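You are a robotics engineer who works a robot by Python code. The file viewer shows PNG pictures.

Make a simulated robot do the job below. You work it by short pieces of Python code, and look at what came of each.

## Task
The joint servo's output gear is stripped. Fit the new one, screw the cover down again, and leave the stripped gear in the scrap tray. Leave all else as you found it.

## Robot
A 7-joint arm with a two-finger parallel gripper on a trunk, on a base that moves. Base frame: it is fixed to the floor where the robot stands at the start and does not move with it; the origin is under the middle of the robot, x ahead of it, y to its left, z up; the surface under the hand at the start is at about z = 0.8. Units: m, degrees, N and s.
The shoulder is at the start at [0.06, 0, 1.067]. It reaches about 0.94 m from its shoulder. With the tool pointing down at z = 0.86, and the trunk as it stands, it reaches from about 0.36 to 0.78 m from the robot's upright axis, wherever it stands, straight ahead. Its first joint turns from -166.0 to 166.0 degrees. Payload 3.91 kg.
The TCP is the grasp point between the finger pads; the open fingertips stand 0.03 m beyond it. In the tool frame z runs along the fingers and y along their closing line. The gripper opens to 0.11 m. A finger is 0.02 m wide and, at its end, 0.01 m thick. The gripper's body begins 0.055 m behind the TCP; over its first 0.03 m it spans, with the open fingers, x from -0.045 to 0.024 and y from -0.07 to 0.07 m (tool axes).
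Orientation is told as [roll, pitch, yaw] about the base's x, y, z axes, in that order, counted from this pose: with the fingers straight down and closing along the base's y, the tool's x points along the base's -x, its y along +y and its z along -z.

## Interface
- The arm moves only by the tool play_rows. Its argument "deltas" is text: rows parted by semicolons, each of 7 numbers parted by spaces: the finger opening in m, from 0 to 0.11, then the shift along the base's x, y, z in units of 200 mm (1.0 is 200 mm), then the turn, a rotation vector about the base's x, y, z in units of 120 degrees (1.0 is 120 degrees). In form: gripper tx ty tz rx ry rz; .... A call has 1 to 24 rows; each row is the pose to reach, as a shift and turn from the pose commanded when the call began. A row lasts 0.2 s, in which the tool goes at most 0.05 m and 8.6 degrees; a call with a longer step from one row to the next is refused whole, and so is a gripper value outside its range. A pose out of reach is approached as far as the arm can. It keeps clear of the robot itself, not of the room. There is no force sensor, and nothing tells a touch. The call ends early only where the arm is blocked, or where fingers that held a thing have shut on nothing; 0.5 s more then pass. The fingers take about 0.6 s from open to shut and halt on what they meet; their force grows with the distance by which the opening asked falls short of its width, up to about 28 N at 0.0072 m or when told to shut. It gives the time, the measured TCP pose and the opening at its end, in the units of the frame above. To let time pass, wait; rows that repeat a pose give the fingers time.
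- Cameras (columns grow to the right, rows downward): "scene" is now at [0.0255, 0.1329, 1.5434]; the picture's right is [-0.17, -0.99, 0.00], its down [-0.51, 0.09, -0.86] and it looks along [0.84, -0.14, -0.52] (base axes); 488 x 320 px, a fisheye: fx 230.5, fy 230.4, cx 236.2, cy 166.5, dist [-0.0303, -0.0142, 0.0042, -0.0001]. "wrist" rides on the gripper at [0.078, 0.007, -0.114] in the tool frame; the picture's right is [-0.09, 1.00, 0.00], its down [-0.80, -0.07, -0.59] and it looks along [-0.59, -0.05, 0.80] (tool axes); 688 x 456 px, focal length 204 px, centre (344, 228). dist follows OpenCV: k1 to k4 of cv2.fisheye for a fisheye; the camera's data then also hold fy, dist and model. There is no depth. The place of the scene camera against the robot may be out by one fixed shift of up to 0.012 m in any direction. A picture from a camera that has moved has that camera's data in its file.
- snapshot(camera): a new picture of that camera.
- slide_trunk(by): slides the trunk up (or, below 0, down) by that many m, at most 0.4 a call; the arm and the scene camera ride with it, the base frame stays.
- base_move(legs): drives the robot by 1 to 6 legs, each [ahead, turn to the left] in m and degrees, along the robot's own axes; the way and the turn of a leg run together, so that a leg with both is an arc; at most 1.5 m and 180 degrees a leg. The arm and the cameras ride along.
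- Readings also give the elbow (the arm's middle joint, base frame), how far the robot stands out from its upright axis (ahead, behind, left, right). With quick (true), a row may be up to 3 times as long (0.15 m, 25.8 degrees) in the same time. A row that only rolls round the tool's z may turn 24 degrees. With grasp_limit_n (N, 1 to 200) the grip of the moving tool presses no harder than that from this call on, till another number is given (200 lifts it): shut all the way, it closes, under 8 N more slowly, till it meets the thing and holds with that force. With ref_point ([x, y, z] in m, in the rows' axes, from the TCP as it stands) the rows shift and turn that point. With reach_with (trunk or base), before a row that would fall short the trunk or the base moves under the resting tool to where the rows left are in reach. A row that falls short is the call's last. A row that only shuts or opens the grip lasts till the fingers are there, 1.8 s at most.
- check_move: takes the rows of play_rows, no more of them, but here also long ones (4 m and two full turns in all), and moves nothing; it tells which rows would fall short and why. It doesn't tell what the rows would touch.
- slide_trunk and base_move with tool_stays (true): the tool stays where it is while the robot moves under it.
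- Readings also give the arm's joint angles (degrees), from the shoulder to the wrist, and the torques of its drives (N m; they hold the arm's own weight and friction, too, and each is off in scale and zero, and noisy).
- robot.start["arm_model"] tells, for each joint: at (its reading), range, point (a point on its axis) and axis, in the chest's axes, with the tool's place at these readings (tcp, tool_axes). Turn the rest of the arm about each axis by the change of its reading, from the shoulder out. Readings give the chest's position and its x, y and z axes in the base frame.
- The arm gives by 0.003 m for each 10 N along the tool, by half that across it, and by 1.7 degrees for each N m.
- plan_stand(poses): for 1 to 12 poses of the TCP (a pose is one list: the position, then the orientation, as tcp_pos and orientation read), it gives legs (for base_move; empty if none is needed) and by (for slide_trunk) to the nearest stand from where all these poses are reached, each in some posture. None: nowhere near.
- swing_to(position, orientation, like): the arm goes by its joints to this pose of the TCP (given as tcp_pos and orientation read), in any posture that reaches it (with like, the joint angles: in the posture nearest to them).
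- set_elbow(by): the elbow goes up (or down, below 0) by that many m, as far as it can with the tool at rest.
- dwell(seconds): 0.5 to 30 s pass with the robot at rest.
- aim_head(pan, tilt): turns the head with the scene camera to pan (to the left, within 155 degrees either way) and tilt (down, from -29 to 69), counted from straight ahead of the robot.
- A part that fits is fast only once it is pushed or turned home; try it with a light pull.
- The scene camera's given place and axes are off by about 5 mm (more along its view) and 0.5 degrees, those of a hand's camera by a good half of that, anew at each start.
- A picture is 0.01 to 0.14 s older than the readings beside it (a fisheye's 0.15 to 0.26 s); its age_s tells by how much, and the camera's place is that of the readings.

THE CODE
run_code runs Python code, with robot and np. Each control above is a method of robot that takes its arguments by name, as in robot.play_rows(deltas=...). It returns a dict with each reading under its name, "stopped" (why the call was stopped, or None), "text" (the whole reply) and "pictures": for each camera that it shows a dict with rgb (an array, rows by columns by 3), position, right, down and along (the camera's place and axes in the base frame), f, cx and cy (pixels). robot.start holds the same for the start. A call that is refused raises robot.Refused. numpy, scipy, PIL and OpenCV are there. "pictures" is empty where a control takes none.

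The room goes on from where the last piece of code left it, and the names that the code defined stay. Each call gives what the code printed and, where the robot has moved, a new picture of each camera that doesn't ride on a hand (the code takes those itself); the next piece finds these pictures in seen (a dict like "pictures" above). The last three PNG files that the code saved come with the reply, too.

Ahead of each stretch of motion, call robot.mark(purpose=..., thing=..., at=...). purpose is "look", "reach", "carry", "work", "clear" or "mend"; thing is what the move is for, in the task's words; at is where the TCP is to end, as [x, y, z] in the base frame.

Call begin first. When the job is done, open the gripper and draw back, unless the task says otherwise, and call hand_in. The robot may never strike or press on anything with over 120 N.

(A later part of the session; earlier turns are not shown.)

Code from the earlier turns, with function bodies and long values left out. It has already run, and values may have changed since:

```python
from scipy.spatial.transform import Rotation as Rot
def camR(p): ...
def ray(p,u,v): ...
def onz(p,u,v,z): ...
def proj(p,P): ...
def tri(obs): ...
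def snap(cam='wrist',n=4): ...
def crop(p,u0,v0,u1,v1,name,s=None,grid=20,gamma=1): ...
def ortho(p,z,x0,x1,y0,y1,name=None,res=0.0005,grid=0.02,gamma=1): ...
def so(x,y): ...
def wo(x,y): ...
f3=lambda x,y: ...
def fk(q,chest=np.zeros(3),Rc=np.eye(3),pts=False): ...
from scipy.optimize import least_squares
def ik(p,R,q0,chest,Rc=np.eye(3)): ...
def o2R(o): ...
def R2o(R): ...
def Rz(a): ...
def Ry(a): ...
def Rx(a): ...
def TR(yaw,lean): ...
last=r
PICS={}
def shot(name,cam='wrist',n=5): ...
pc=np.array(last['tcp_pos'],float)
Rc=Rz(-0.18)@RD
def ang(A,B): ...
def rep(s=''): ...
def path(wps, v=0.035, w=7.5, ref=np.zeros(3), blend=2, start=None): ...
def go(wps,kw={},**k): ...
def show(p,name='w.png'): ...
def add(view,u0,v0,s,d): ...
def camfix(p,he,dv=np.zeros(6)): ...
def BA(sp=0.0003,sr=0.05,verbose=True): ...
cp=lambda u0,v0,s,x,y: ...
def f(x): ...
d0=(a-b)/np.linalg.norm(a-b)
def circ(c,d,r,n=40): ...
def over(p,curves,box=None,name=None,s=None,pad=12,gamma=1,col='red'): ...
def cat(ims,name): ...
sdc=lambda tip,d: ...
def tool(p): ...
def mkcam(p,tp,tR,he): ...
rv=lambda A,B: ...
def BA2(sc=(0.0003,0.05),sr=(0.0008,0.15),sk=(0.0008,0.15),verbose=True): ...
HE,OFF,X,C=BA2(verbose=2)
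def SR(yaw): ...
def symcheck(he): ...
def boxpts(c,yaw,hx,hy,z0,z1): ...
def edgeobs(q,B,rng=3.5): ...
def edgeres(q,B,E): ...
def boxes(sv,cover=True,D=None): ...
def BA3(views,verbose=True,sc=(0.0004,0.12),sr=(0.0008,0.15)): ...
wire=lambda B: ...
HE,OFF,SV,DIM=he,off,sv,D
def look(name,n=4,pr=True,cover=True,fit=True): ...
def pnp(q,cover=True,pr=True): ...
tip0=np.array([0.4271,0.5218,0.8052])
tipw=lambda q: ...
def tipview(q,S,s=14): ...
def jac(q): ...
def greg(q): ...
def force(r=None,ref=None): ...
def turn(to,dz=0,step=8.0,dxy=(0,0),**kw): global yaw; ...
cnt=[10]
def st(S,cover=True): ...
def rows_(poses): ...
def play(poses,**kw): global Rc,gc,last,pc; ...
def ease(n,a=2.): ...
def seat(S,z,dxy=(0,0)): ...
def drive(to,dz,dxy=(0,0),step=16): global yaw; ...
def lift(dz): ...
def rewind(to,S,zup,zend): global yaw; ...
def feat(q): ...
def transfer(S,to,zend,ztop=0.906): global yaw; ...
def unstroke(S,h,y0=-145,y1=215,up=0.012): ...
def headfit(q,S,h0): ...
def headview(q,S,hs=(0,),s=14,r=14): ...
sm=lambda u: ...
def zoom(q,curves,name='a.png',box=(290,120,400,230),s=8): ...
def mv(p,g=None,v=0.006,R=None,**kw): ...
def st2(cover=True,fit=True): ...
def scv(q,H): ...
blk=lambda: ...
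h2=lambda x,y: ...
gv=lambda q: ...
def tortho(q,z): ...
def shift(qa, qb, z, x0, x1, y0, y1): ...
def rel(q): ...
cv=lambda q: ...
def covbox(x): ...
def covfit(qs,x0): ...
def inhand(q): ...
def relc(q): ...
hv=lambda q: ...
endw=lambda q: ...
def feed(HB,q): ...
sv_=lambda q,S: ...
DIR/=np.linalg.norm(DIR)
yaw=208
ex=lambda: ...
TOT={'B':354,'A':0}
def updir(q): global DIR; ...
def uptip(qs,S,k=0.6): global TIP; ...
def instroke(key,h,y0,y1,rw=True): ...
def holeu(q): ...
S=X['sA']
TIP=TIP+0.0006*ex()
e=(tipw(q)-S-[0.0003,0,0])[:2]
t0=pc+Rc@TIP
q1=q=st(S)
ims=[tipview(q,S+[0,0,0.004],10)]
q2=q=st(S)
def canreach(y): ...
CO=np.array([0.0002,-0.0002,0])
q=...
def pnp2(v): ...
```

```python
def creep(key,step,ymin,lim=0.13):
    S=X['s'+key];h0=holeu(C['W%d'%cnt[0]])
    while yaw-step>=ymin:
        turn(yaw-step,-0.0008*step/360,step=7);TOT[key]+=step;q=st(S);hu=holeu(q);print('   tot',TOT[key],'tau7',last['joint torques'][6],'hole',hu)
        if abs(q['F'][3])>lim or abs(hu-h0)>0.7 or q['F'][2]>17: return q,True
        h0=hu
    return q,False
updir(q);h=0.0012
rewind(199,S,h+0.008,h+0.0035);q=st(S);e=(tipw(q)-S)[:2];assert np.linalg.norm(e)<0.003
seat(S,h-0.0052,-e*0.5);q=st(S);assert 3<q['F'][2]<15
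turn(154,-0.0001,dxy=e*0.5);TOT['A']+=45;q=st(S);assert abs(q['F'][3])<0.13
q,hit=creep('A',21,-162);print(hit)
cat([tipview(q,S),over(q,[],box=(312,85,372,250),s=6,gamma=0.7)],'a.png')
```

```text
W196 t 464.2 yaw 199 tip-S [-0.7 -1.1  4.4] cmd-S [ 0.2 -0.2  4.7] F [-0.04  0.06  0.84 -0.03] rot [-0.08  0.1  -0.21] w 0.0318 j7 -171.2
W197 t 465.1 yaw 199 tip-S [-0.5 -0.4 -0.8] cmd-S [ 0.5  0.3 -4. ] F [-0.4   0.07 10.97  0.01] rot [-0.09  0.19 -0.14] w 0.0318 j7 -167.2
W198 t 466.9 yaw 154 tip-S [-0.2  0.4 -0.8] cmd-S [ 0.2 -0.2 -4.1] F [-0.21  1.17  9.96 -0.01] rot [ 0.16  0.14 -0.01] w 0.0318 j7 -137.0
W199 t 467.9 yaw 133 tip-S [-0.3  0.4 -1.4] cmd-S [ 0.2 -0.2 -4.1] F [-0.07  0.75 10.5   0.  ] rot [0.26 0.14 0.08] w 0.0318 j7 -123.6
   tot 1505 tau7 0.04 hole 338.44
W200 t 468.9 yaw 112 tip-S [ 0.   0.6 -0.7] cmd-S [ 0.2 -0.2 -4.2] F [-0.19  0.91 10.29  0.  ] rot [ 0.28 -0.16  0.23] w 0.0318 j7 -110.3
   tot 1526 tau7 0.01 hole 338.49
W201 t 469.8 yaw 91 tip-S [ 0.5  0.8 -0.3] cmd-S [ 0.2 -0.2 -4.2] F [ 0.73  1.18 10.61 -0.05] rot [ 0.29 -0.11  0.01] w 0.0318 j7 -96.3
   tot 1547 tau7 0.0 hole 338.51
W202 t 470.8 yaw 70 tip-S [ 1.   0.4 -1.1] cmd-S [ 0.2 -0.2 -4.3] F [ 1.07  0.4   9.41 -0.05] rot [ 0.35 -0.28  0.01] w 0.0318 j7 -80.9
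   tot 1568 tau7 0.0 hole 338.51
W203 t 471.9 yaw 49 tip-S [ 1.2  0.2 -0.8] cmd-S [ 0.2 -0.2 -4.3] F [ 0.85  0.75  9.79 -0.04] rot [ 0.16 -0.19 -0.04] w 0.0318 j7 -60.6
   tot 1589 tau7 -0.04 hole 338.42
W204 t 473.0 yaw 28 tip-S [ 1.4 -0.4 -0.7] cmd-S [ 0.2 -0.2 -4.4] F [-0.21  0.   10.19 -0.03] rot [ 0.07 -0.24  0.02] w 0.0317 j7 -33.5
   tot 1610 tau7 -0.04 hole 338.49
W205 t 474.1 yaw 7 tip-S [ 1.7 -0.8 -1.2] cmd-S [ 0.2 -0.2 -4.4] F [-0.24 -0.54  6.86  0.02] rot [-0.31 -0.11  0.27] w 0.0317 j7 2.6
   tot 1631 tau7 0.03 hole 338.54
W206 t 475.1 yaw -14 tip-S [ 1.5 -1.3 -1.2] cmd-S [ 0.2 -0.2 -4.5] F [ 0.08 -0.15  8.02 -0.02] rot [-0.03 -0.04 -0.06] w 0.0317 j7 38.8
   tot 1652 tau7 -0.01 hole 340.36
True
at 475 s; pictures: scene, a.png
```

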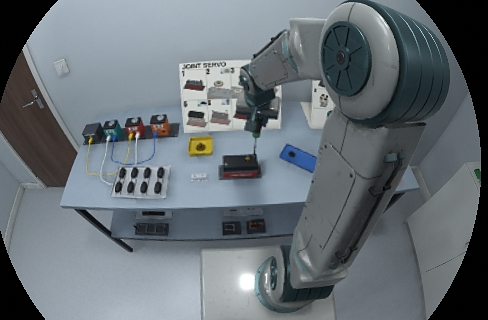

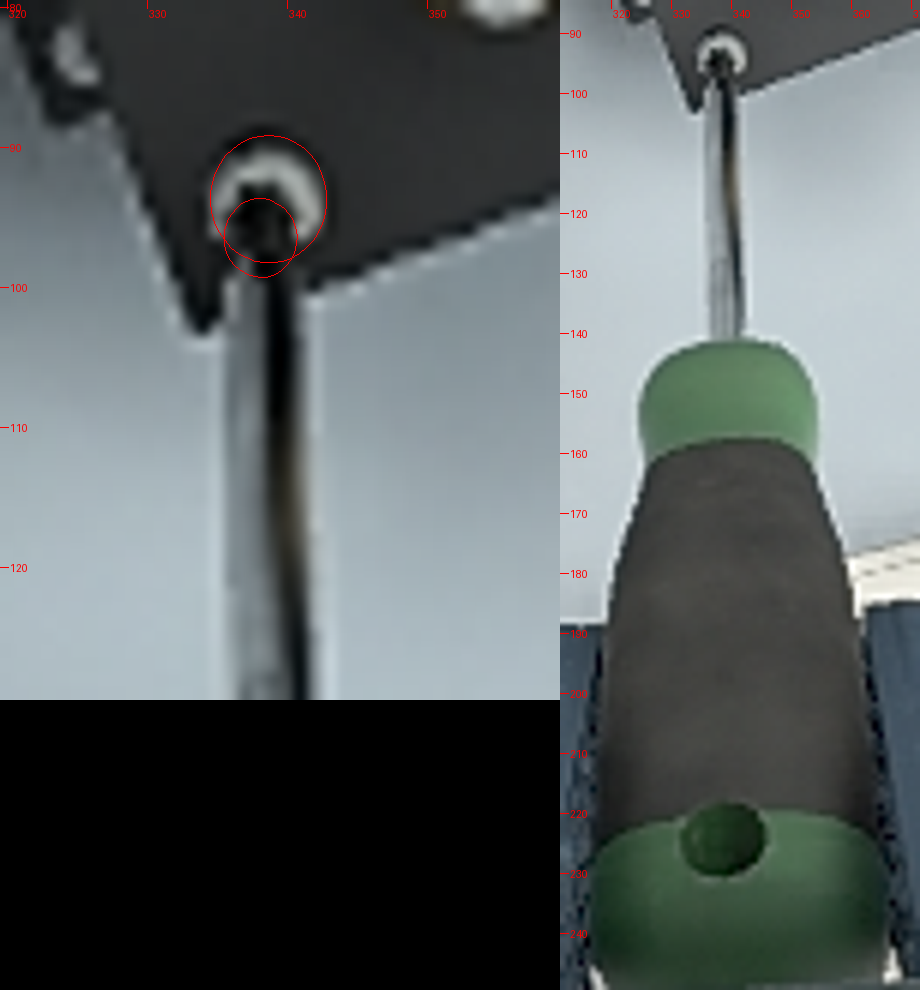

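```python
def holeu(q):
    a=q['rgb'][...,1].astype(float);v=int(round(feat(q)[1]));r=a[v+3:v+7,322:356].mean(0);g=np.diff(np.log(r+5));u=np.arange(322.5,355)
    def pk(g): i=int(np.argmax(g));w=np.clip(g[i-1:i+2],0,None);return (w*u[i-1:i+2]).sum()/w.sum()
    return round(float(pk(g)+pk(-g))/2,2)
print([holeu(C['W%d'%i]) for i in range(196,207)],[(v,holeu(C[v])) for v in ('W9','W11','W12','W49','W52','W53','W78','W161','W178')])
q,hit=creep('A',21,-162);print(hit)
cat([tipview(q,S),over(q,[],box=(312,85,372,250),s=6,gamma=0.7)],'a.png')
```

```text
[338.52, 338.61, 338.62, 338.63, 338.6, 338.59, 338.5, 338.54, 338.64, 338.65, 338.72] [('W9', 336.73), ('W11', 336.76), ('W12', 336.82), ('W49', 339.72), ('W52', 339.88), ('W53', 339.85), ('W78', 338.89), ('W161', 336.82), ('W178', 337.17)]
W207 t 476.1 yaw -35 tip-S [ 1.1 -1.4 -1.1] cmd-S [ 0.2 -0.2 -4.5] F [-0.05 -0.4   9.95 -0.01] rot [-0.4  -0.38 -0.12] w 0.0317 j7 68.7
   tot 1673 tau7 0.0 hole 338.68
W208 t 477.2 yaw -56 tip-S [ 0.7 -1.2 -0.6] cmd-S [ 0.2 -0.2 -4.6] F [-0.1  -0.85  8.    0.05] rot [-0.38 -0.32  0.04] w 0.0317 j7 90.8
   tot 1694 tau7 0.08 hole 338.68
W209 t 478.3 yaw -77 tip-S [ 0.6 -1.6 -1.4] cmd-S [ 0.2 -0.2 -4.6] F [-0.49 -0.12  8.11  0.04] rot [-0.23 -0.08 -0.08] w 0.0317 j7 108.4
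   tot 1715 tau7 0.07 hole 338.67
W210 t 479.3 yaw -98 tip-S [-0.1 -1.4 -1.4] cmd-S [ 0.2 -0.2 -4.7] F [-0.57  0.06 11.13 -0.  ] rot [-0.34  0.11  0.1 ] w 0.0317 j7 124.0
   tot 1736 tau7 0.03 hole 338.7
W211 t 480.3 yaw -119 tip-S [-0.5 -1.3 -1. ] cmd-S [ 0.2 -0.2 -4.7] F [-1.12  0.39  8.44 -0.02] rot [ 0.    0.26 -0.07] w 0.0317 j7 139.3
   tot 1757 tau7 0.06 hole 338.69
W212 t 481.2 yaw -140 tip-S [-0.6 -0.9 -1.1] cmd-S [ 0.2 -0.2 -4.8] F [-1.34  0.82  9.15  0.02] rot [ 0.07  0.2  -0.16] w 0.0317 j7 153.7
   tot 1778 tau7 0.12 hole 338.67
W213 t 482.3 yaw -161 tip-S [-0.7 -0.5 -1.5] cmd-S [ 0.2 -0.2 -4.8] F [-0.35  0.57  8.34  0.07] rot [0.24 0.33 0.12] w 0.0317 j7 167.7
   tot 1799 tau7 0.11 hole 338.66
False
at 482 s; pictures: scene, a.png
```

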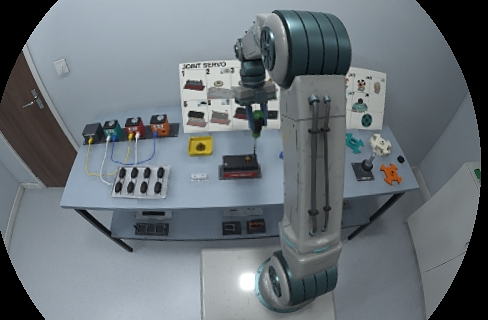

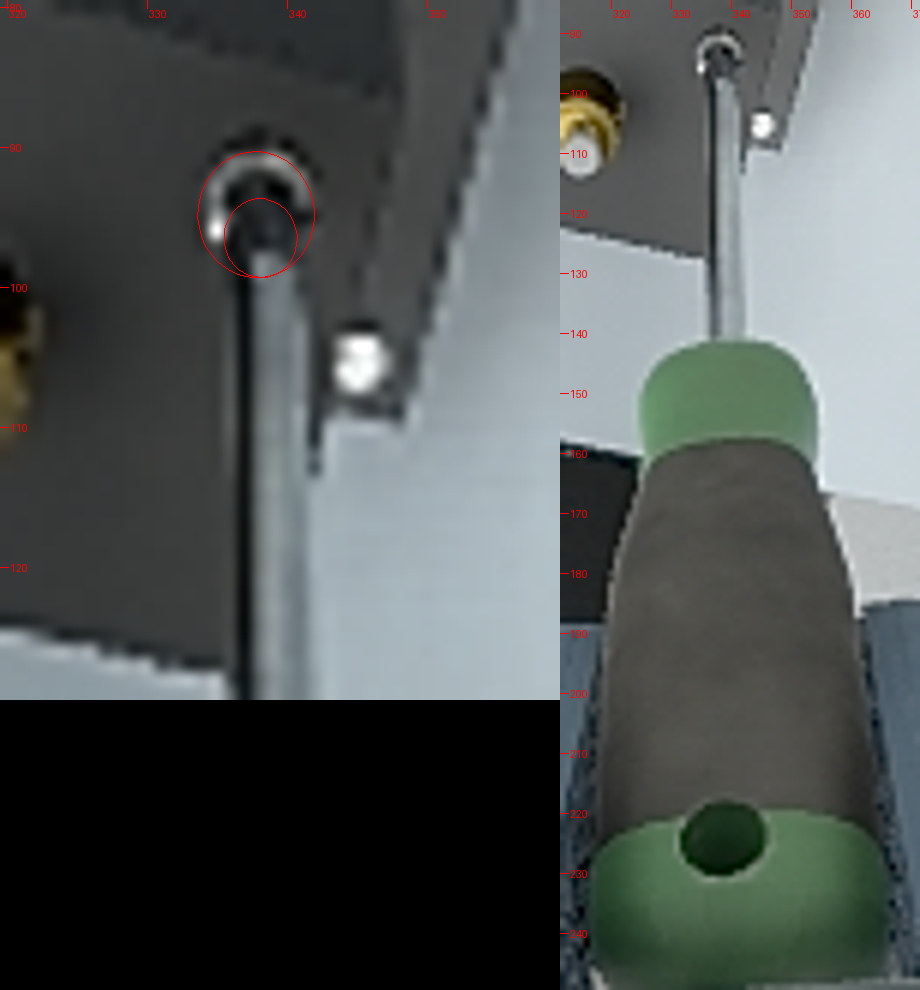

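```python
uptip([C['W%d'%i] for i in range(198,214)],S,0.6)
lift(0.014);q=st(S);c,x=pnp2('W%d'%cnt[0]);print('B',headfit(c,X['sB'],0),'A',headfit(c,X['sA'],0));ims=[tipview(q,S)]
updir(q);h=0.0004
rewind(19,S,h+0.008,h+0.0035);q=st(S);e=(tipw(q)-S)[:2];assert np.linalg.norm(e)<0.003
seat(S,h-0.0056,-e*0.5);q=st(S);assert 3<q['F'][2]<16
q,hit=creep('A',14,-162);print(hit)
cat(ims+[tipview(q,S),over(q,[],box=(312,85,372,250),s=6,gamma=0.7)],'a.png')
```

```text
W214 t 483.3 yaw -161 tip-S [ 0.7 -0.4  9.4] cmd-S [ 0.9 -0.2  9. ] F [ 0.08  0.05 -0.56 -0.02] rot [0.09 0.11 0.01] w 0.0317 j7 167.9
B (np.float64(0.9), 136) A (np.float64(0.1), 118)
W215 t 486.6 yaw 19 tip-S [ 1.6 -0.2  3.9] cmd-S [ 0.2 -0.2  3.9] F [ 0.76  0.1  -2.14  0.  ] rot [ 0.14 -0.15 -0.16] w 0.0317 j7 -20.8
W216 t 487.6 yaw 19 tip-S [ 0.9 -0.5 -1.2] cmd-S [-0.6 -0.1 -5.2] F [1.02 0.43 6.82 0.11] rot [ 0.06 -0.42 -0.11] w 0.0317 j7 -20.7
W217 t 488.4 yaw 5 tip-S [ 1.2 -0.5 -1.7] cmd-S [-0.6 -0.1 -5.2] F [ 0.63 -0.58  6.07  0.17] rot [ 0.14 -0.14  0.18] w 0.0317 j7 3.7
   tot 1813 tau7 0.19 hole 338.85
True
at 488 s; pictures: scene, a.png
```

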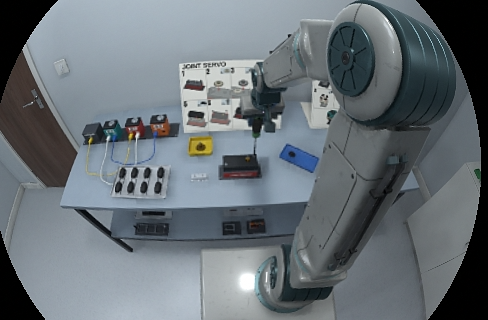

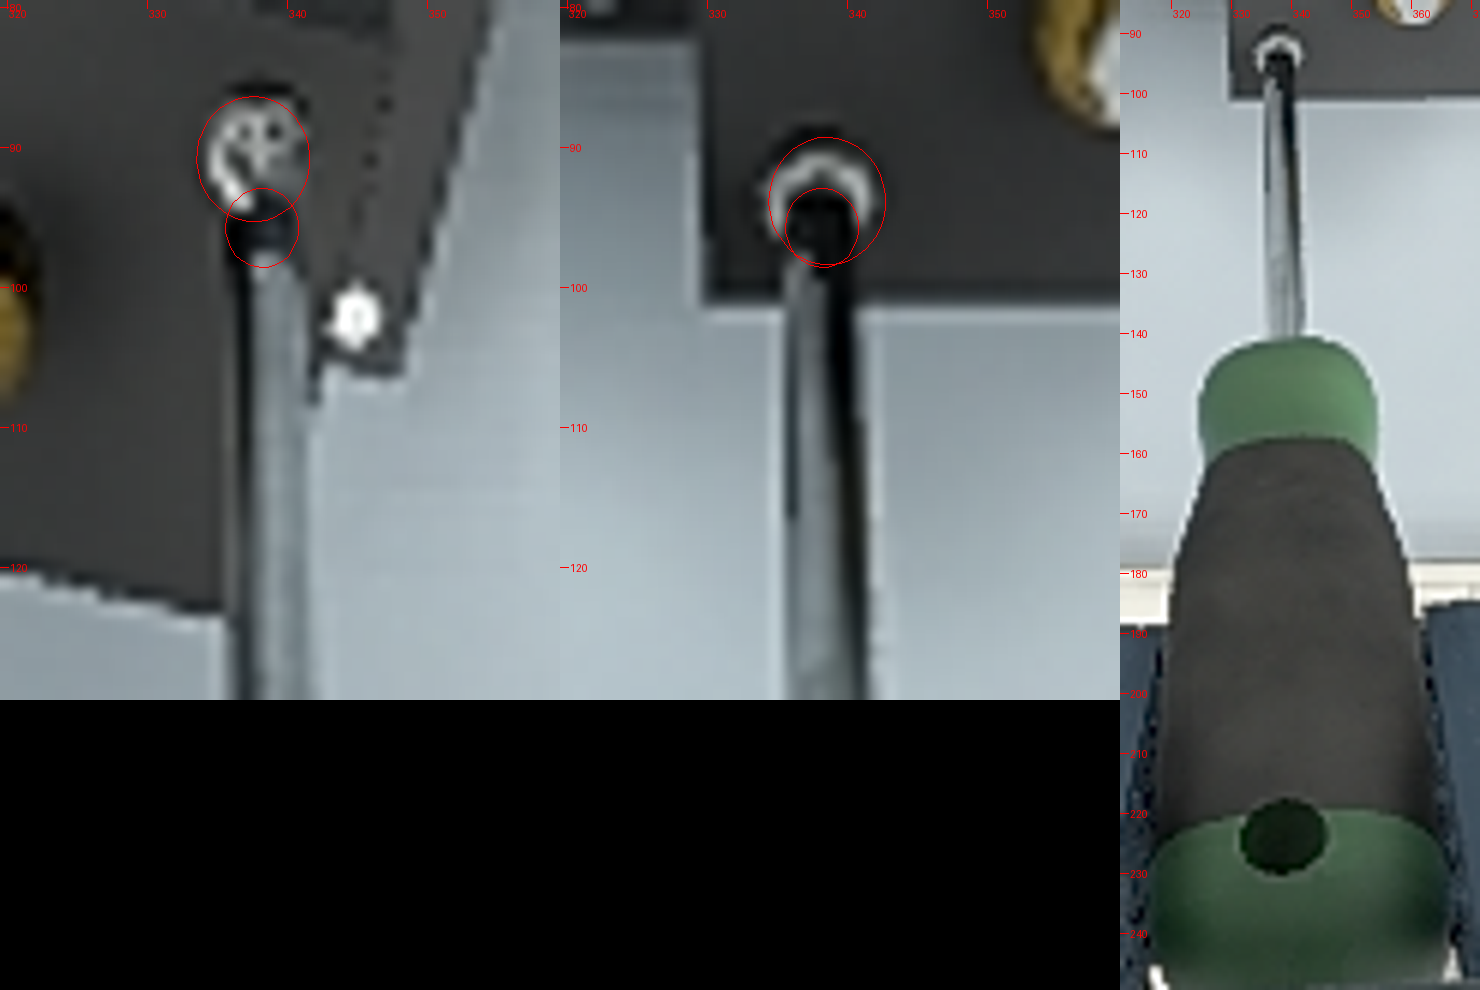

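```python
def nip(key,step,dz=0):
    turn(yaw-step,dz,step=2.6);TOT[key]+=step;q=st(X['s'+key]);print('   tot',TOT[key],'tau7',last['joint torques'][6],'hole',holeu(q));return q
q=nip('A',5,-0.0006)
if q['F'][3]<0.27: q=nip('A',5)
cat([tipview(q,S),over(q,[],box=(312,85,372,250),s=6,gamma=0.7)],'a.png')
```

```text
W218 t 489.1 yaw 0 tip-S [ 1.  -0.6 -1.4] cmd-S [-0.6 -0.1 -5.8] F [-0.35 -0.33 10.07  0.2 ] rot [-0.24 -0.46  0.51] w 0.0317 j7 13.2
   tot 1818 tau7 0.2 hole 338.64
W219 t 490.2 yaw -5 tip-S [ 1.3 -0.5 -1.7] cmd-S [-0.6 -0.1 -5.8] F [0.54 0.11 8.21 0.16] rot [ 0.04 -0.4   0.22] w 0.0317 j7 21.9
   tot 1823 tau7 0.13 hole 338.8
at 490 s; pictures: scene, a.png
```

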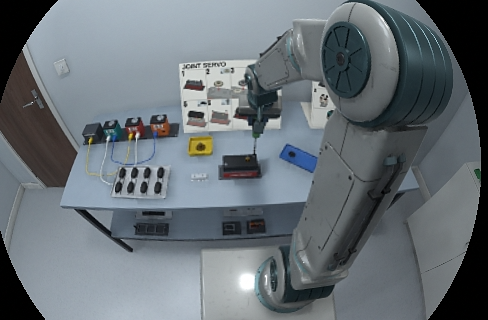

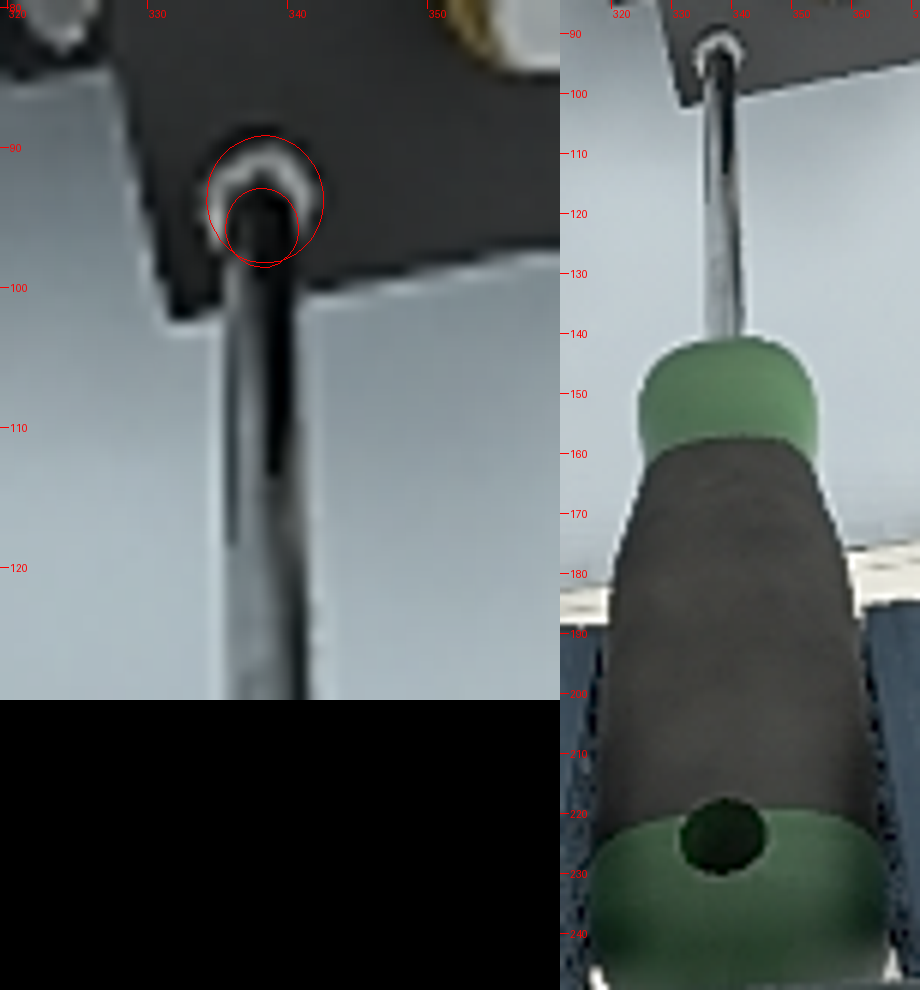

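```python
q=nip('A',8,-0.0004)
if q['F'][3]<0.27: q=nip('A',8)
cat([tipview(q,S),over(q,[],box=(312,85,372,250),s=6,gamma=0.7)],'a.png')
```

```text
W220 t 491.3 yaw -13 tip-S [ 1.2 -0.7 -1.9] cmd-S [-0.6 -0.1 -6.2] F [ 0.54  0.18 12.25  0.37] rot [-0.1  -0.5   0.72] w 0.0317 j7 35.1
   tot 1831 tau7 0.32 hole 338.72
at 491 s; pictures: scene, a.png
```

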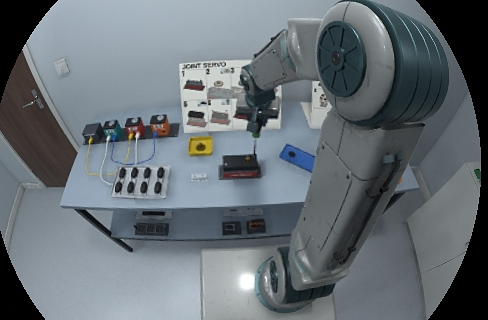

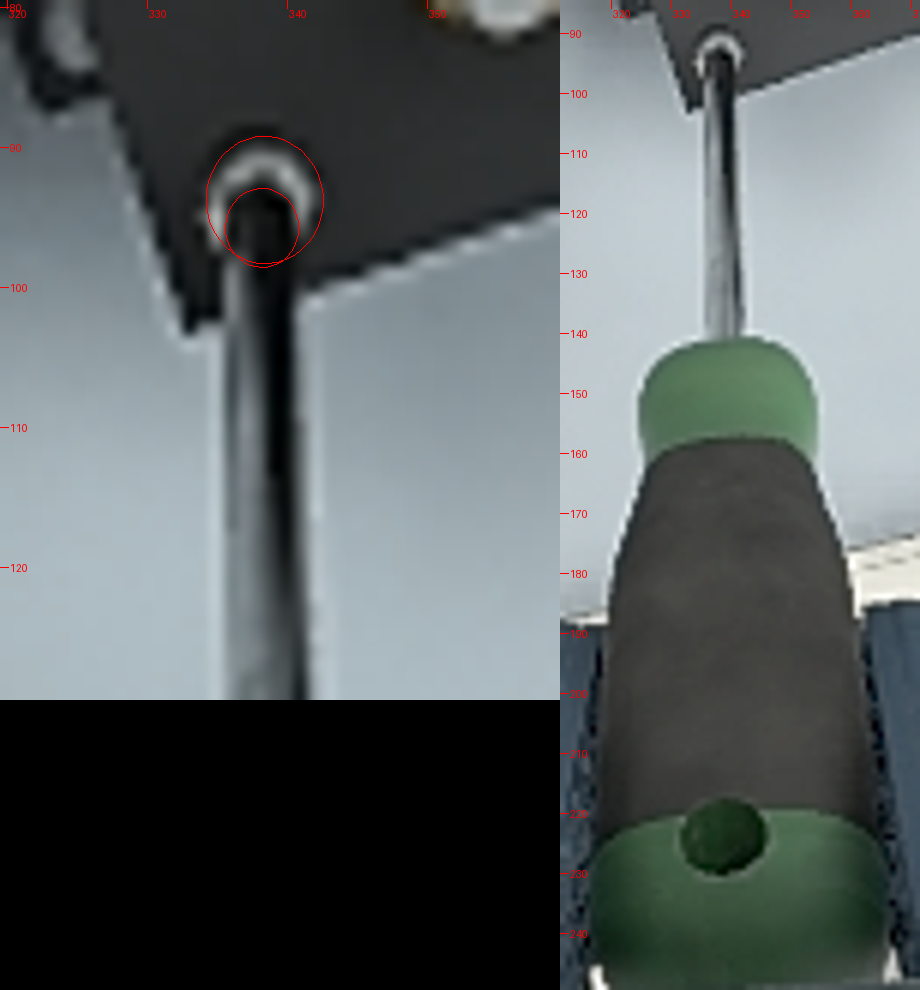

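```python
t0=pc+Rc@TIP;yaw+=1;R=SR(yaw)
play([(t0+[0,0,dz]-R@TIP,R,0) for dz in (0.001,0.005,0.011,0.016)]);q=st(S);ims=[tipview(q,S)];QAT=q
updir(q);S=X['sB']
robot.mark(purpose='carry',thing='screwdriver to the left cover screw',at=list(S-SR(127)@TIP))
transfer(S,127,0.005)
robot.mark(purpose='work',thing='left cover screw',at=list(S-SR(-143)@TIP))
qs=instroke('B',0.0012,127,-143,rw=False);print(TOT,holeu(qs[1]),last['joint torques'][6])
A=X['sA'];cat([ortho(QAT,A[2]-0.001,A[0]-.012,A[0]+.012,A[1]-.012,A[1]+.012,res=0.00004,grid=0.005)],'b.png')
```

```text
W221 t 492.6 yaw -12 tip-S [-1.1 -1.  10.2] cmd-S [-0.6 -0.1  9.8] F [ 0.44  0.41 -1.53  0.07] rot [-0.06  0.17 -0.22] w 0.0317 j7 32.9
W222 t 495.4 yaw 127 tip-S [0.4 0.1 4.4] cmd-S [ 0.2 -0.2  5. ] F [ 0.18  0.24  0.06 -0.02] rot [0.05 0.18 0.05] w 0.0317 j7 -116.8
W223 t 496.2 yaw 127 tip-S [-0.1  0.2 -0.1] cmd-S [-0.  -0.2 -3.8] F [-0.09  0.8   8.44  0.04] rot [ 0.2   0.04 -0.1 ] w 0.0317 j7 -117.1
W224 t 500.2 yaw -143 tip-S [-0.4 -0.4 -0.8] cmd-S [ 0.2 -0.2 -4.4] F [-0.65 -0.42  9.17  0.  ] rot [-0.18  0.25 -0.04] w 0.0317 j7 164.0
{'B': 1704, 'A': 1831} 338.7 0.01
at 500 s; pictures: scene, a.png, b.png
```

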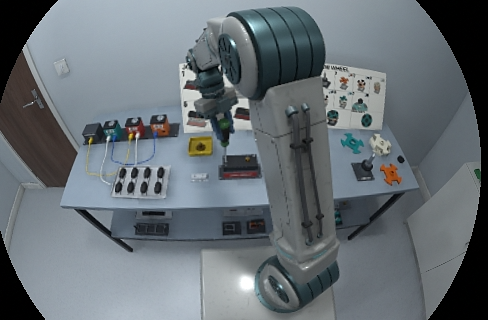

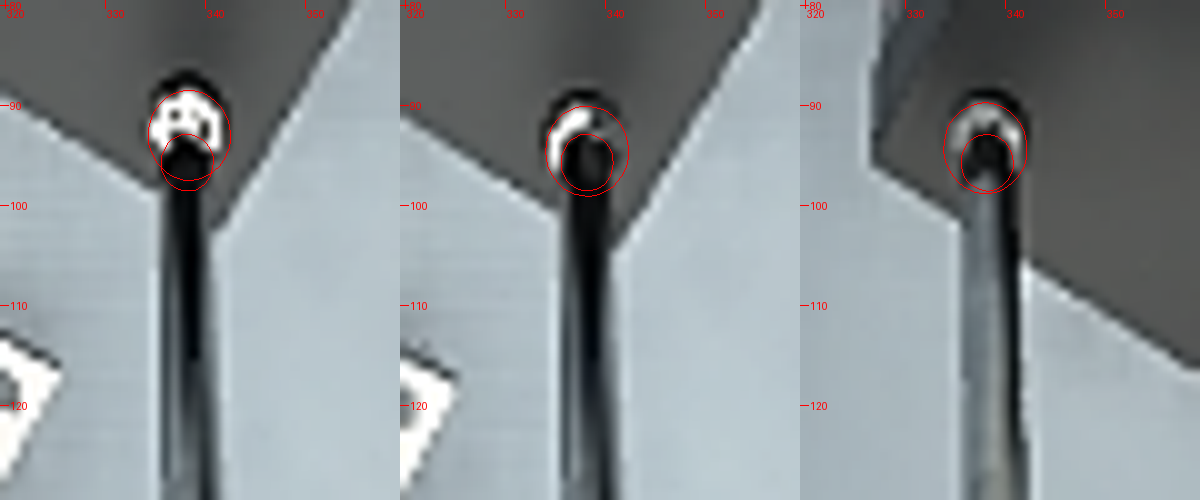

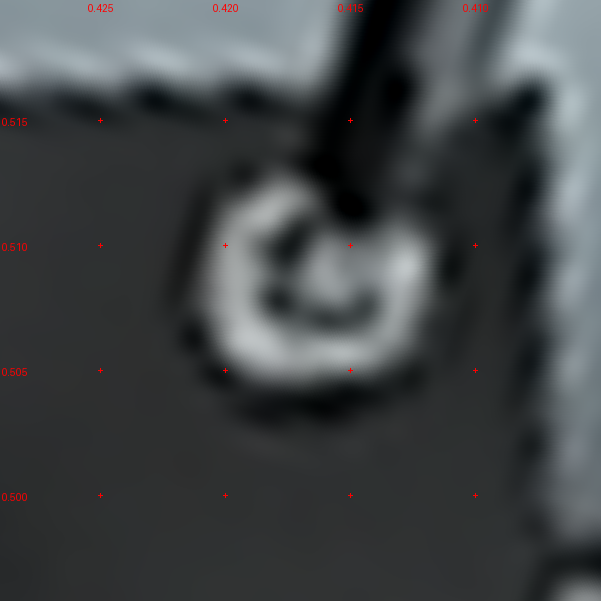

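```python
uptip(qs,S,0.5);lift(0.013);q=st(S);updir(q);h=0.0006
rewind(37,S,h+0.008,h+0.0035);q=st(S);e=(tipw(q)-S)[:2];assert np.linalg.norm(e)<0.003
seat(S,h-0.0062,-e*0.5);q=st(S);assert 3<q['F'][2]<17
turn(-13,-0.0001,dxy=e*0.3);TOT['B']+=50;q=st(S);assert abs(q['F'][3])<0.15
q,hit=creep('B',15,-146);print(hit)
cat([tipview(q,S),over(q,[],box=(312,85,372,250),s=6,gamma=0.7)],'a.png')
```

```text
W225 t 501.2 yaw -143 tip-S [-0.4 -1.4  7.5] cmd-S [ 0.3 -0.1  8.4] F [-0.03  0.11 -1.22  0.05] rot [-0.02  0.2  -0.07] w 0.0317 j7 163.8
W226 t 504.5 yaw 37 tip-S [0.4 1.  4.4] cmd-S [ 0.2 -0.2  4.1] F [ 0.62  0.19 -1.82 -0.03] rot [ 0.19  0.09 -0.14] w 0.0317 j7 -29.8
W227 t 505.3 yaw 37 tip-S [ 1.8  0.3 -1.5] cmd-S [ 0.  -0.7 -5.6] F [ 0.47  1.   12.24  0.01] rot [ 0.48 -0.48 -0.17] w 0.0317 j7 -30.8
W228 t 507.1 yaw -13 tip-S [ 1.9 -1.2 -1.3] cmd-S [ 0.1 -0.4 -5.7] F [ 0.44 -0.65 10.18  0.01] rot [-0.14 -0.07  0.38] w 0.0317 j7 55.1
W229 t 508.1 yaw -28 tip-S [ 1.7 -1.3 -1.5] cmd-S [ 0.1 -0.4 -5.7] F [ 0.56 -0.54  9.25 -0.01] rot [-0.38 -0.14  0.16] w 0.0317 j7 74.2
   tot 1769 tau7 0.0 hole 338.65
W230 t 509.1 yaw -43 tip-S [ 1.1 -1.5 -0.9] cmd-S [ 0.1 -0.4 -5.8] F [ 0.85 -0.13  9.66  0.01] rot [-0.07 -0.4  -0.  ] w 0.0317 j7 89.5
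   tot 1784 tau7 -0.03 hole 338.62
W231 t 510.1 yaw -58 tip-S [ 0.9 -1.7 -1.1] cmd-S [ 0.1 -0.4 -5.8] F [ 0.41 -0.53 10.25 -0.03] rot [-0.17 -0.15  0.36] w 0.0317 j7 101.9
   tot 1799 tau7 -0.05 hole 338.7
W232 t 511.1 yaw -73 tip-S [ 0.7 -1.7 -1.3] cmd-S [ 0.1 -0.4 -5.8] F [-0.64 -0.41 10.87  0.16] rot [-0.35 -0.03  0.38] w 0.0317 j7 113.7
   tot 1814 tau7 0.19 hole 338.67
True
at 511 s; pictures: scene, a.png
```

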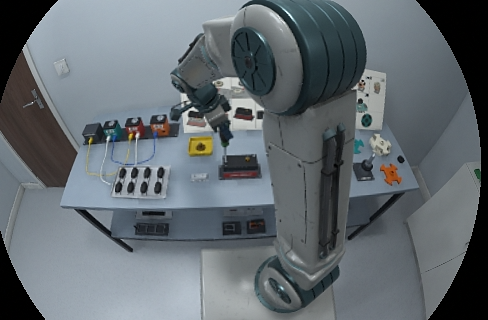

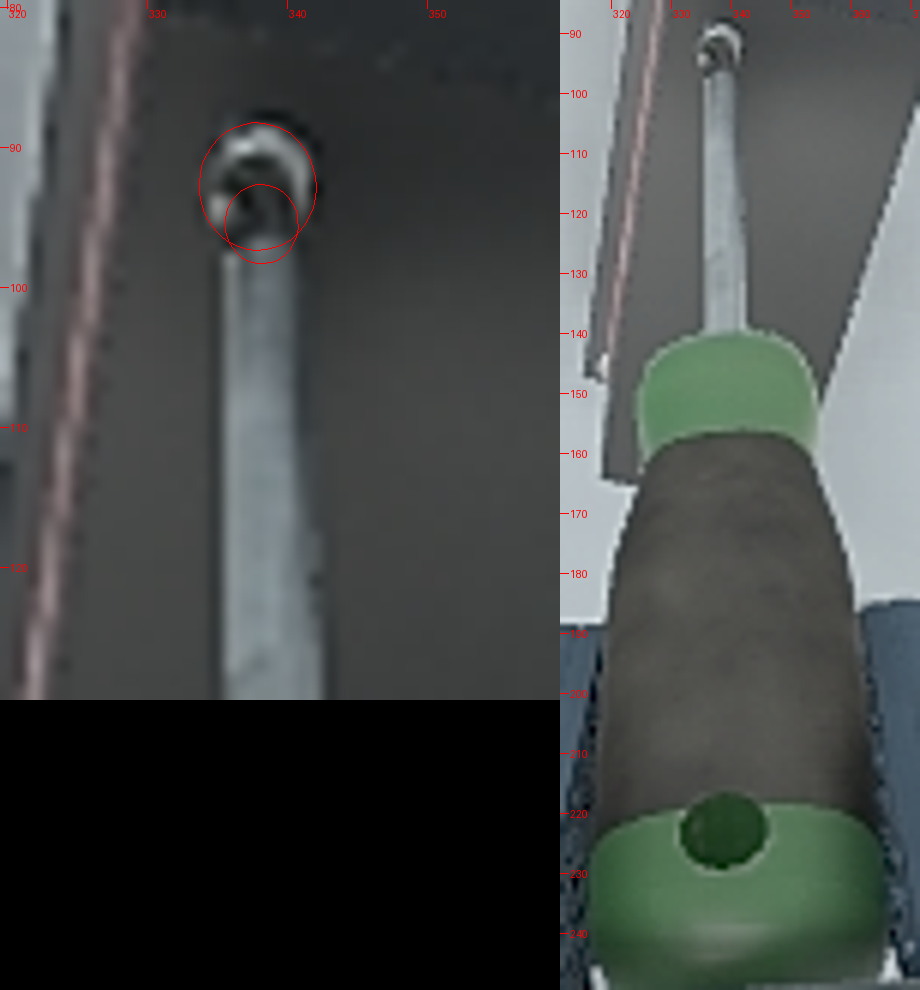

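```python
for k in range(4):
    q=nip('B',6,-0.0004 if k==0 else 0)
    if (q['F'][3]+last['joint torques'][6])/2>0.31: break
cat([tipview(q,S),over(q,[],box=(312,85,372,250),s=6,gamma=0.7)],'a.png')
```

```text
W233 t 512.0 yaw -79 tip-S [ 0.4 -1.6 -0.9] cmd-S [ 0.1 -0.4 -6.2] F [-0.7  -0.48 10.49  0.2 ] rot [-0.24 -0.05  0.66] w 0.0317 j7 118.7
   tot 1820 tau7 0.23 hole 338.73
W234 t 512.9 yaw -85 tip-S [ 0.4 -1.8 -1.5] cmd-S [ 0.1 -0.4 -6.2] F [-0.46 -0.49 10.44  0.27] rot [0.07 0.03 0.65] w 0.0314 j7 122.7
   tot 1826 tau7 0.28 hole 338.7
W235 t 513.8 yaw -91 tip-S [ 0.2 -1.9 -1.8] cmd-S [ 0.1 -0.4 -6.2] F [ 0.12 -0.38 12.84  0.25] rot [-0.12 -0.04  0.73] w 0.0314 j7 127.1
   tot 1832 tau7 0.22 hole 338.72
W236 t 514.6 yaw -97 tip-S [-0.  -1.5 -1.1] cmd-S [ 0.1 -0.4 -6.2] F [ 0.2  -0.35 10.55  0.3 ] rot [-0.11  0.04  1.07] w 0.0314 j7 131.2
   tot 1838 tau7 0.27 hole 338.7
at 515 s; pictures: scene, a.png
```

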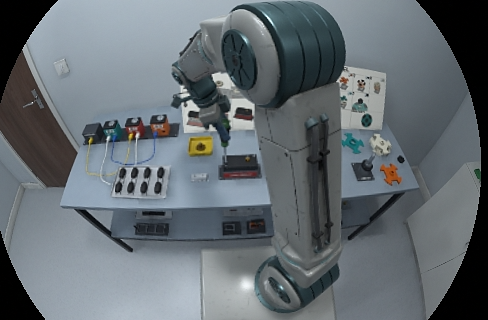

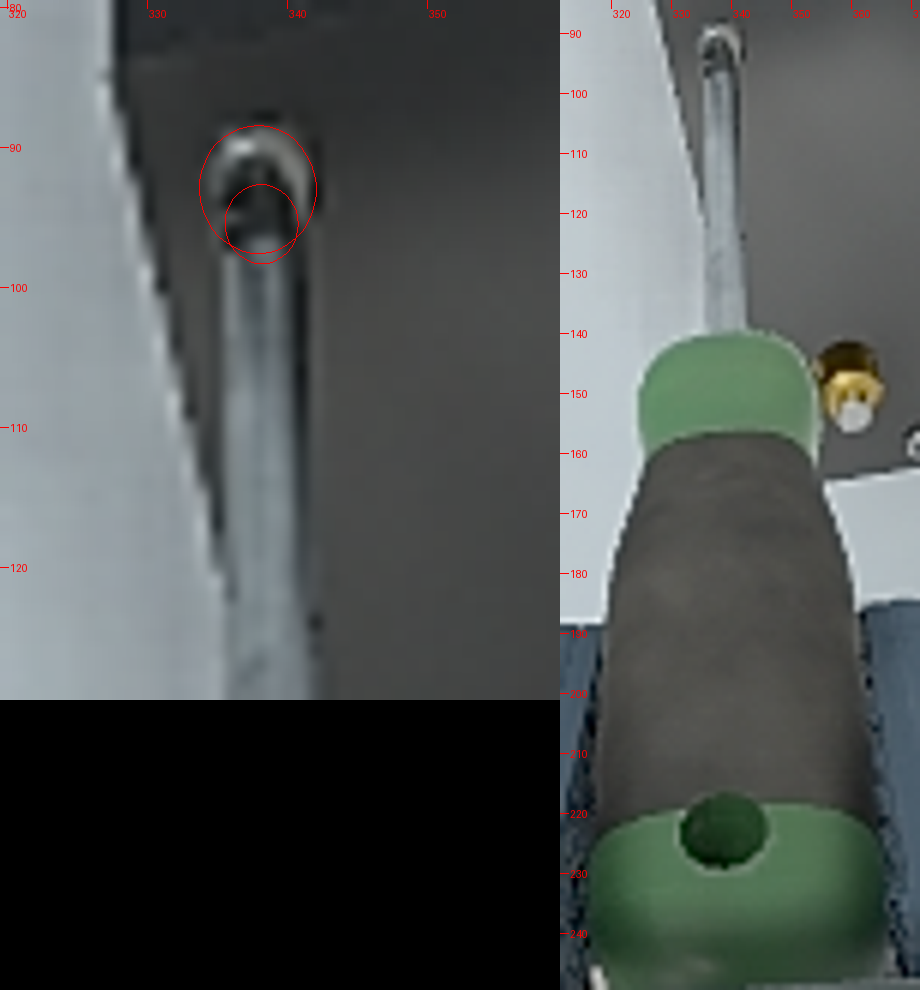

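```python
uptip([C['W%d'%i] for i in range(229,237)],S,1.0);updir(q);print(TIP,DIR)
from scipy.optimize import brentq
ll=brentq(lambda l:0.8245+(TR(-97.6,l)@TIP)[2]-0.8056,55,70);LR=TR(-97.9,ll);LP=np.r_[(tip0+[0.002,0,0]-LR@TIP)[:2],0.8248];tl=LP+LR@TIP;print(ll,LP,tl)
robot.mark(purpose='carry',thing='screwdriver back to the bench',at=list(LP))
t0=pc+Rc@TIP
go([(t0+[0,0,0.014],SR(yaw+1),0,0.005),(t0+[-0.012,0,0.03],TR(-97,-8),0,0.02),([0.433,0.52,0.885],TR(-97.5,28),0),(tl+[0,0,0.016],TR(-97.9,ll-2),0,0.02)],ref=TIP)
q=st2();QF=q
hc=[circ(X[k]+[0,0,z],[0,0,1],0.0044) for k in ('sA','sB') for z in (0,)]
cat([over(q,hc,s=8,pad=18),over(C['W4'],hc,s=8,pad=18)],'a.png');show(q)
```

```text
[0.0635 0.0004 0.1655] [0.3587 0.0026 0.9335]
62.89870490955913 [0.4044 0.3472 0.8248] [0.4291 0.5218 0.8059]
 t 518.2 tcp [0.4047, 0.3489, 0.8474] [0.4, 60.7, -97.7] w 0.0314 err mm [0.2 0.9 0.5] deg [-0.22 -0.17 -0.15] q [27.6, 48.2, -5.7, 127.2, 65.3, 66.5, 2.7] tau [0.9, -18.23, -0.09, -1.71, -0.05, 1.28, -0.05]
W237 t 518.2 tips [0.4093 0.3746 0.8328] err [1.2 0.6 0.4] F [ 0.25  1.29 -1.46 -0.09] rot [-0.25  0.04 -0.18] w 0.0314
at 518 s; pictures: scene, a.png, w.png
```

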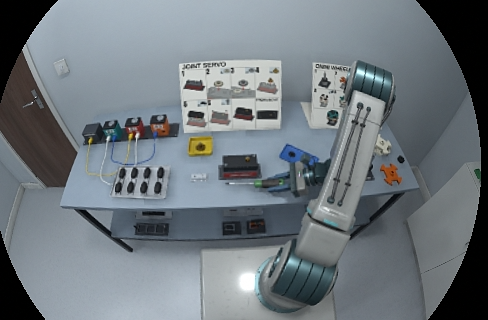

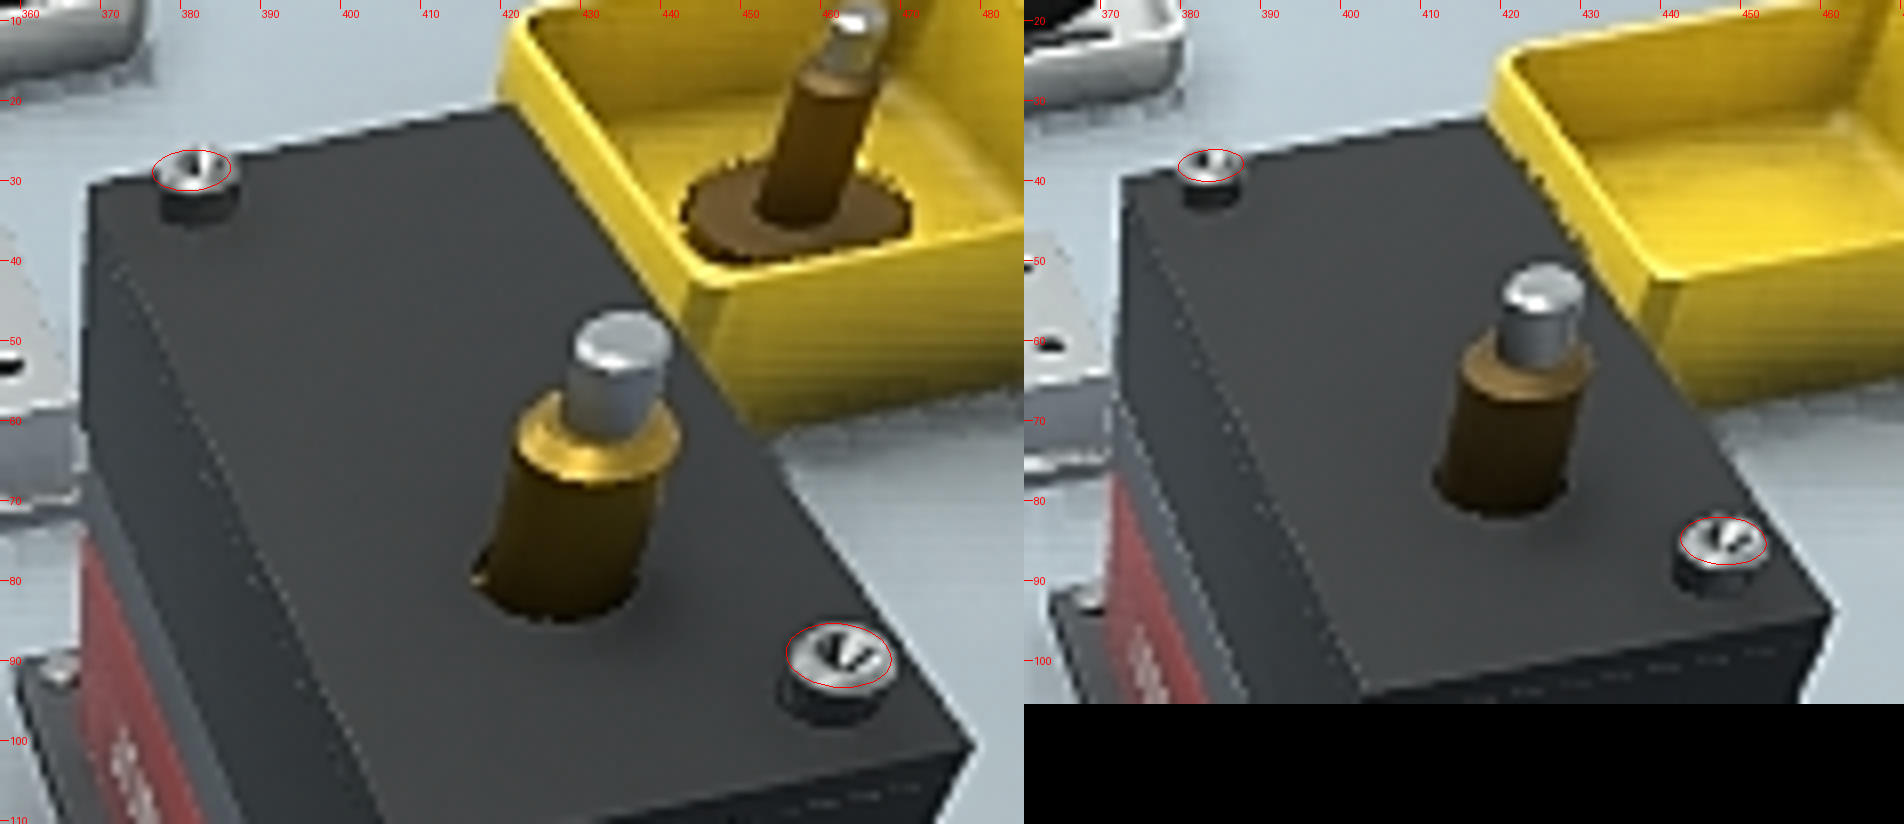

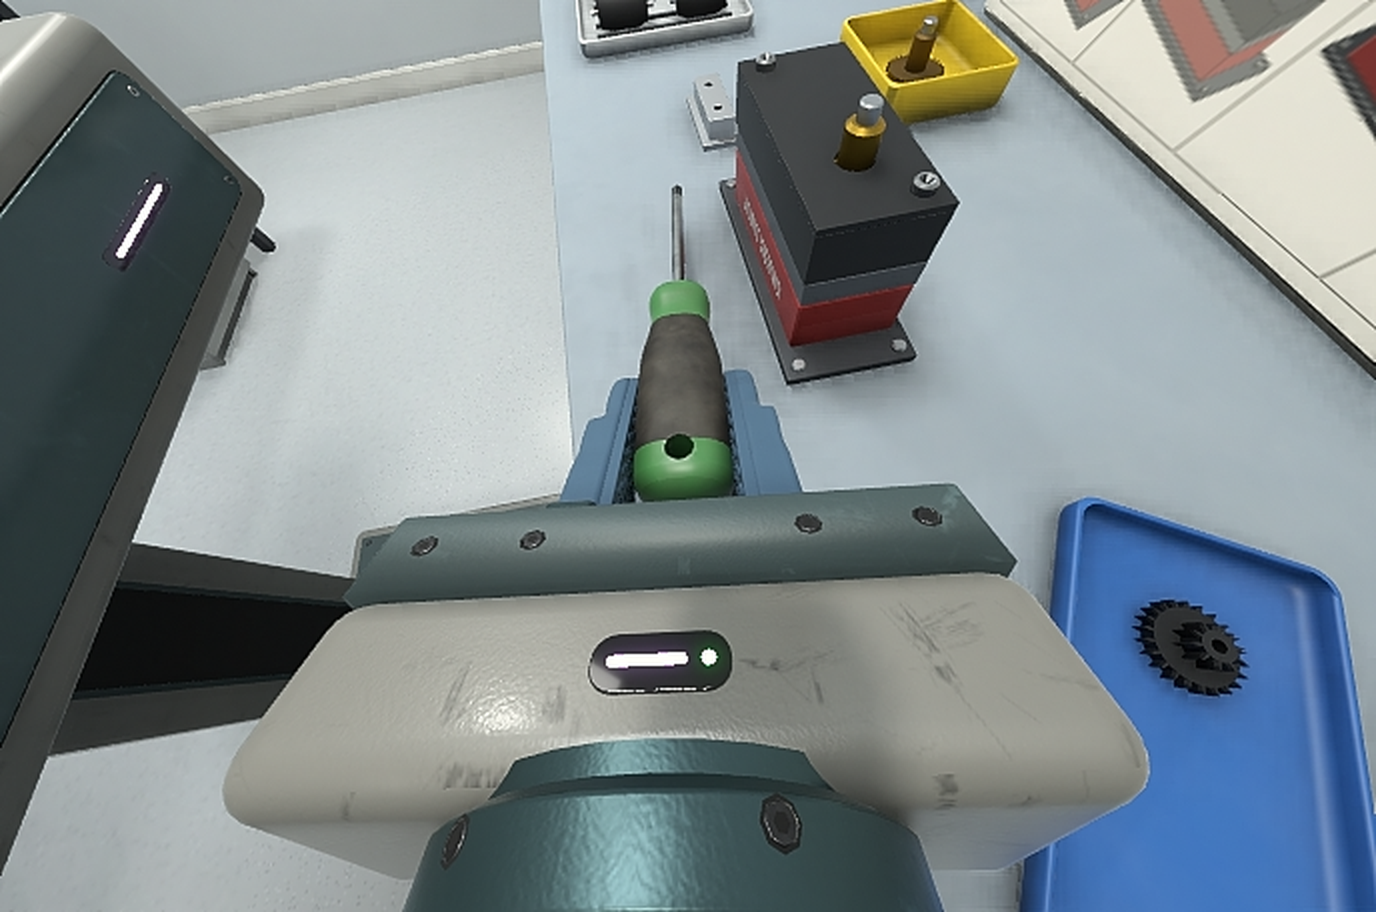

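```python
go([(LP+[-0.0005,0,-0.0004],LR,0,0.008)])
robot.mark(purpose='clear',thing='screwdriver',at=[0.40,0.30,1.0])
play([(pc,Rc,0.036),(pc,Rc,0.048)])
go([([0.403,0.338,0.88],TR(-97.5,57),0.055,0.025),([0.40,0.30,1.0],TR(-95,25),0.09)])
q=st2();show(q);SF=shot('SF','scene',8)
cat([over(PICS[v],[],box=(60,55,420,215),s=4) for v in ['SF']],'a.png')
over(q,sdc(tip0,d0)+wire(boxes(SV)),name='b.png',pad=25)
```

```text
t 519.6 tcp [0.4034, 0.3463, 0.8245] [-0.1, 62.8, -97.9] w 0.0314 err mm [-0.5 -0.9  0.1] deg [-0.09  0.06  0.09] q [29.0, 53.0, -4.9, 125.2, 65.8, 67.1, 0.2] tau [0.6, -19.33, 0.21, -1.18, -0.04, 1.29, -0.05]
 t 523.1 tcp [0.3989, 0.2998, 1.0005] [0.0, 24.9, -95.2] w 0.0906 err mm [-1.1 -0.2  0.5] deg [-0.1   0.01 -0.2 ] q [9.6, 11.7, -18.1, 129.2, 33.1, 54.9, 44.4] tau [0.4, -11.84, -0.35, -5.81, 0.3, 0.4, -0.05]
W238 t 523.1 tips [0.4003 0.3131 0.9742] err [-0.9  0.5  1.4] F [-0.09 -0.22  0.21 -0.05] rot [-0.07  0.01 -0.24] w 0.0906
b.png (308, 0, 455, 214) 4
at 523 s; pictures: scene, w.png, a.png, b.png
```

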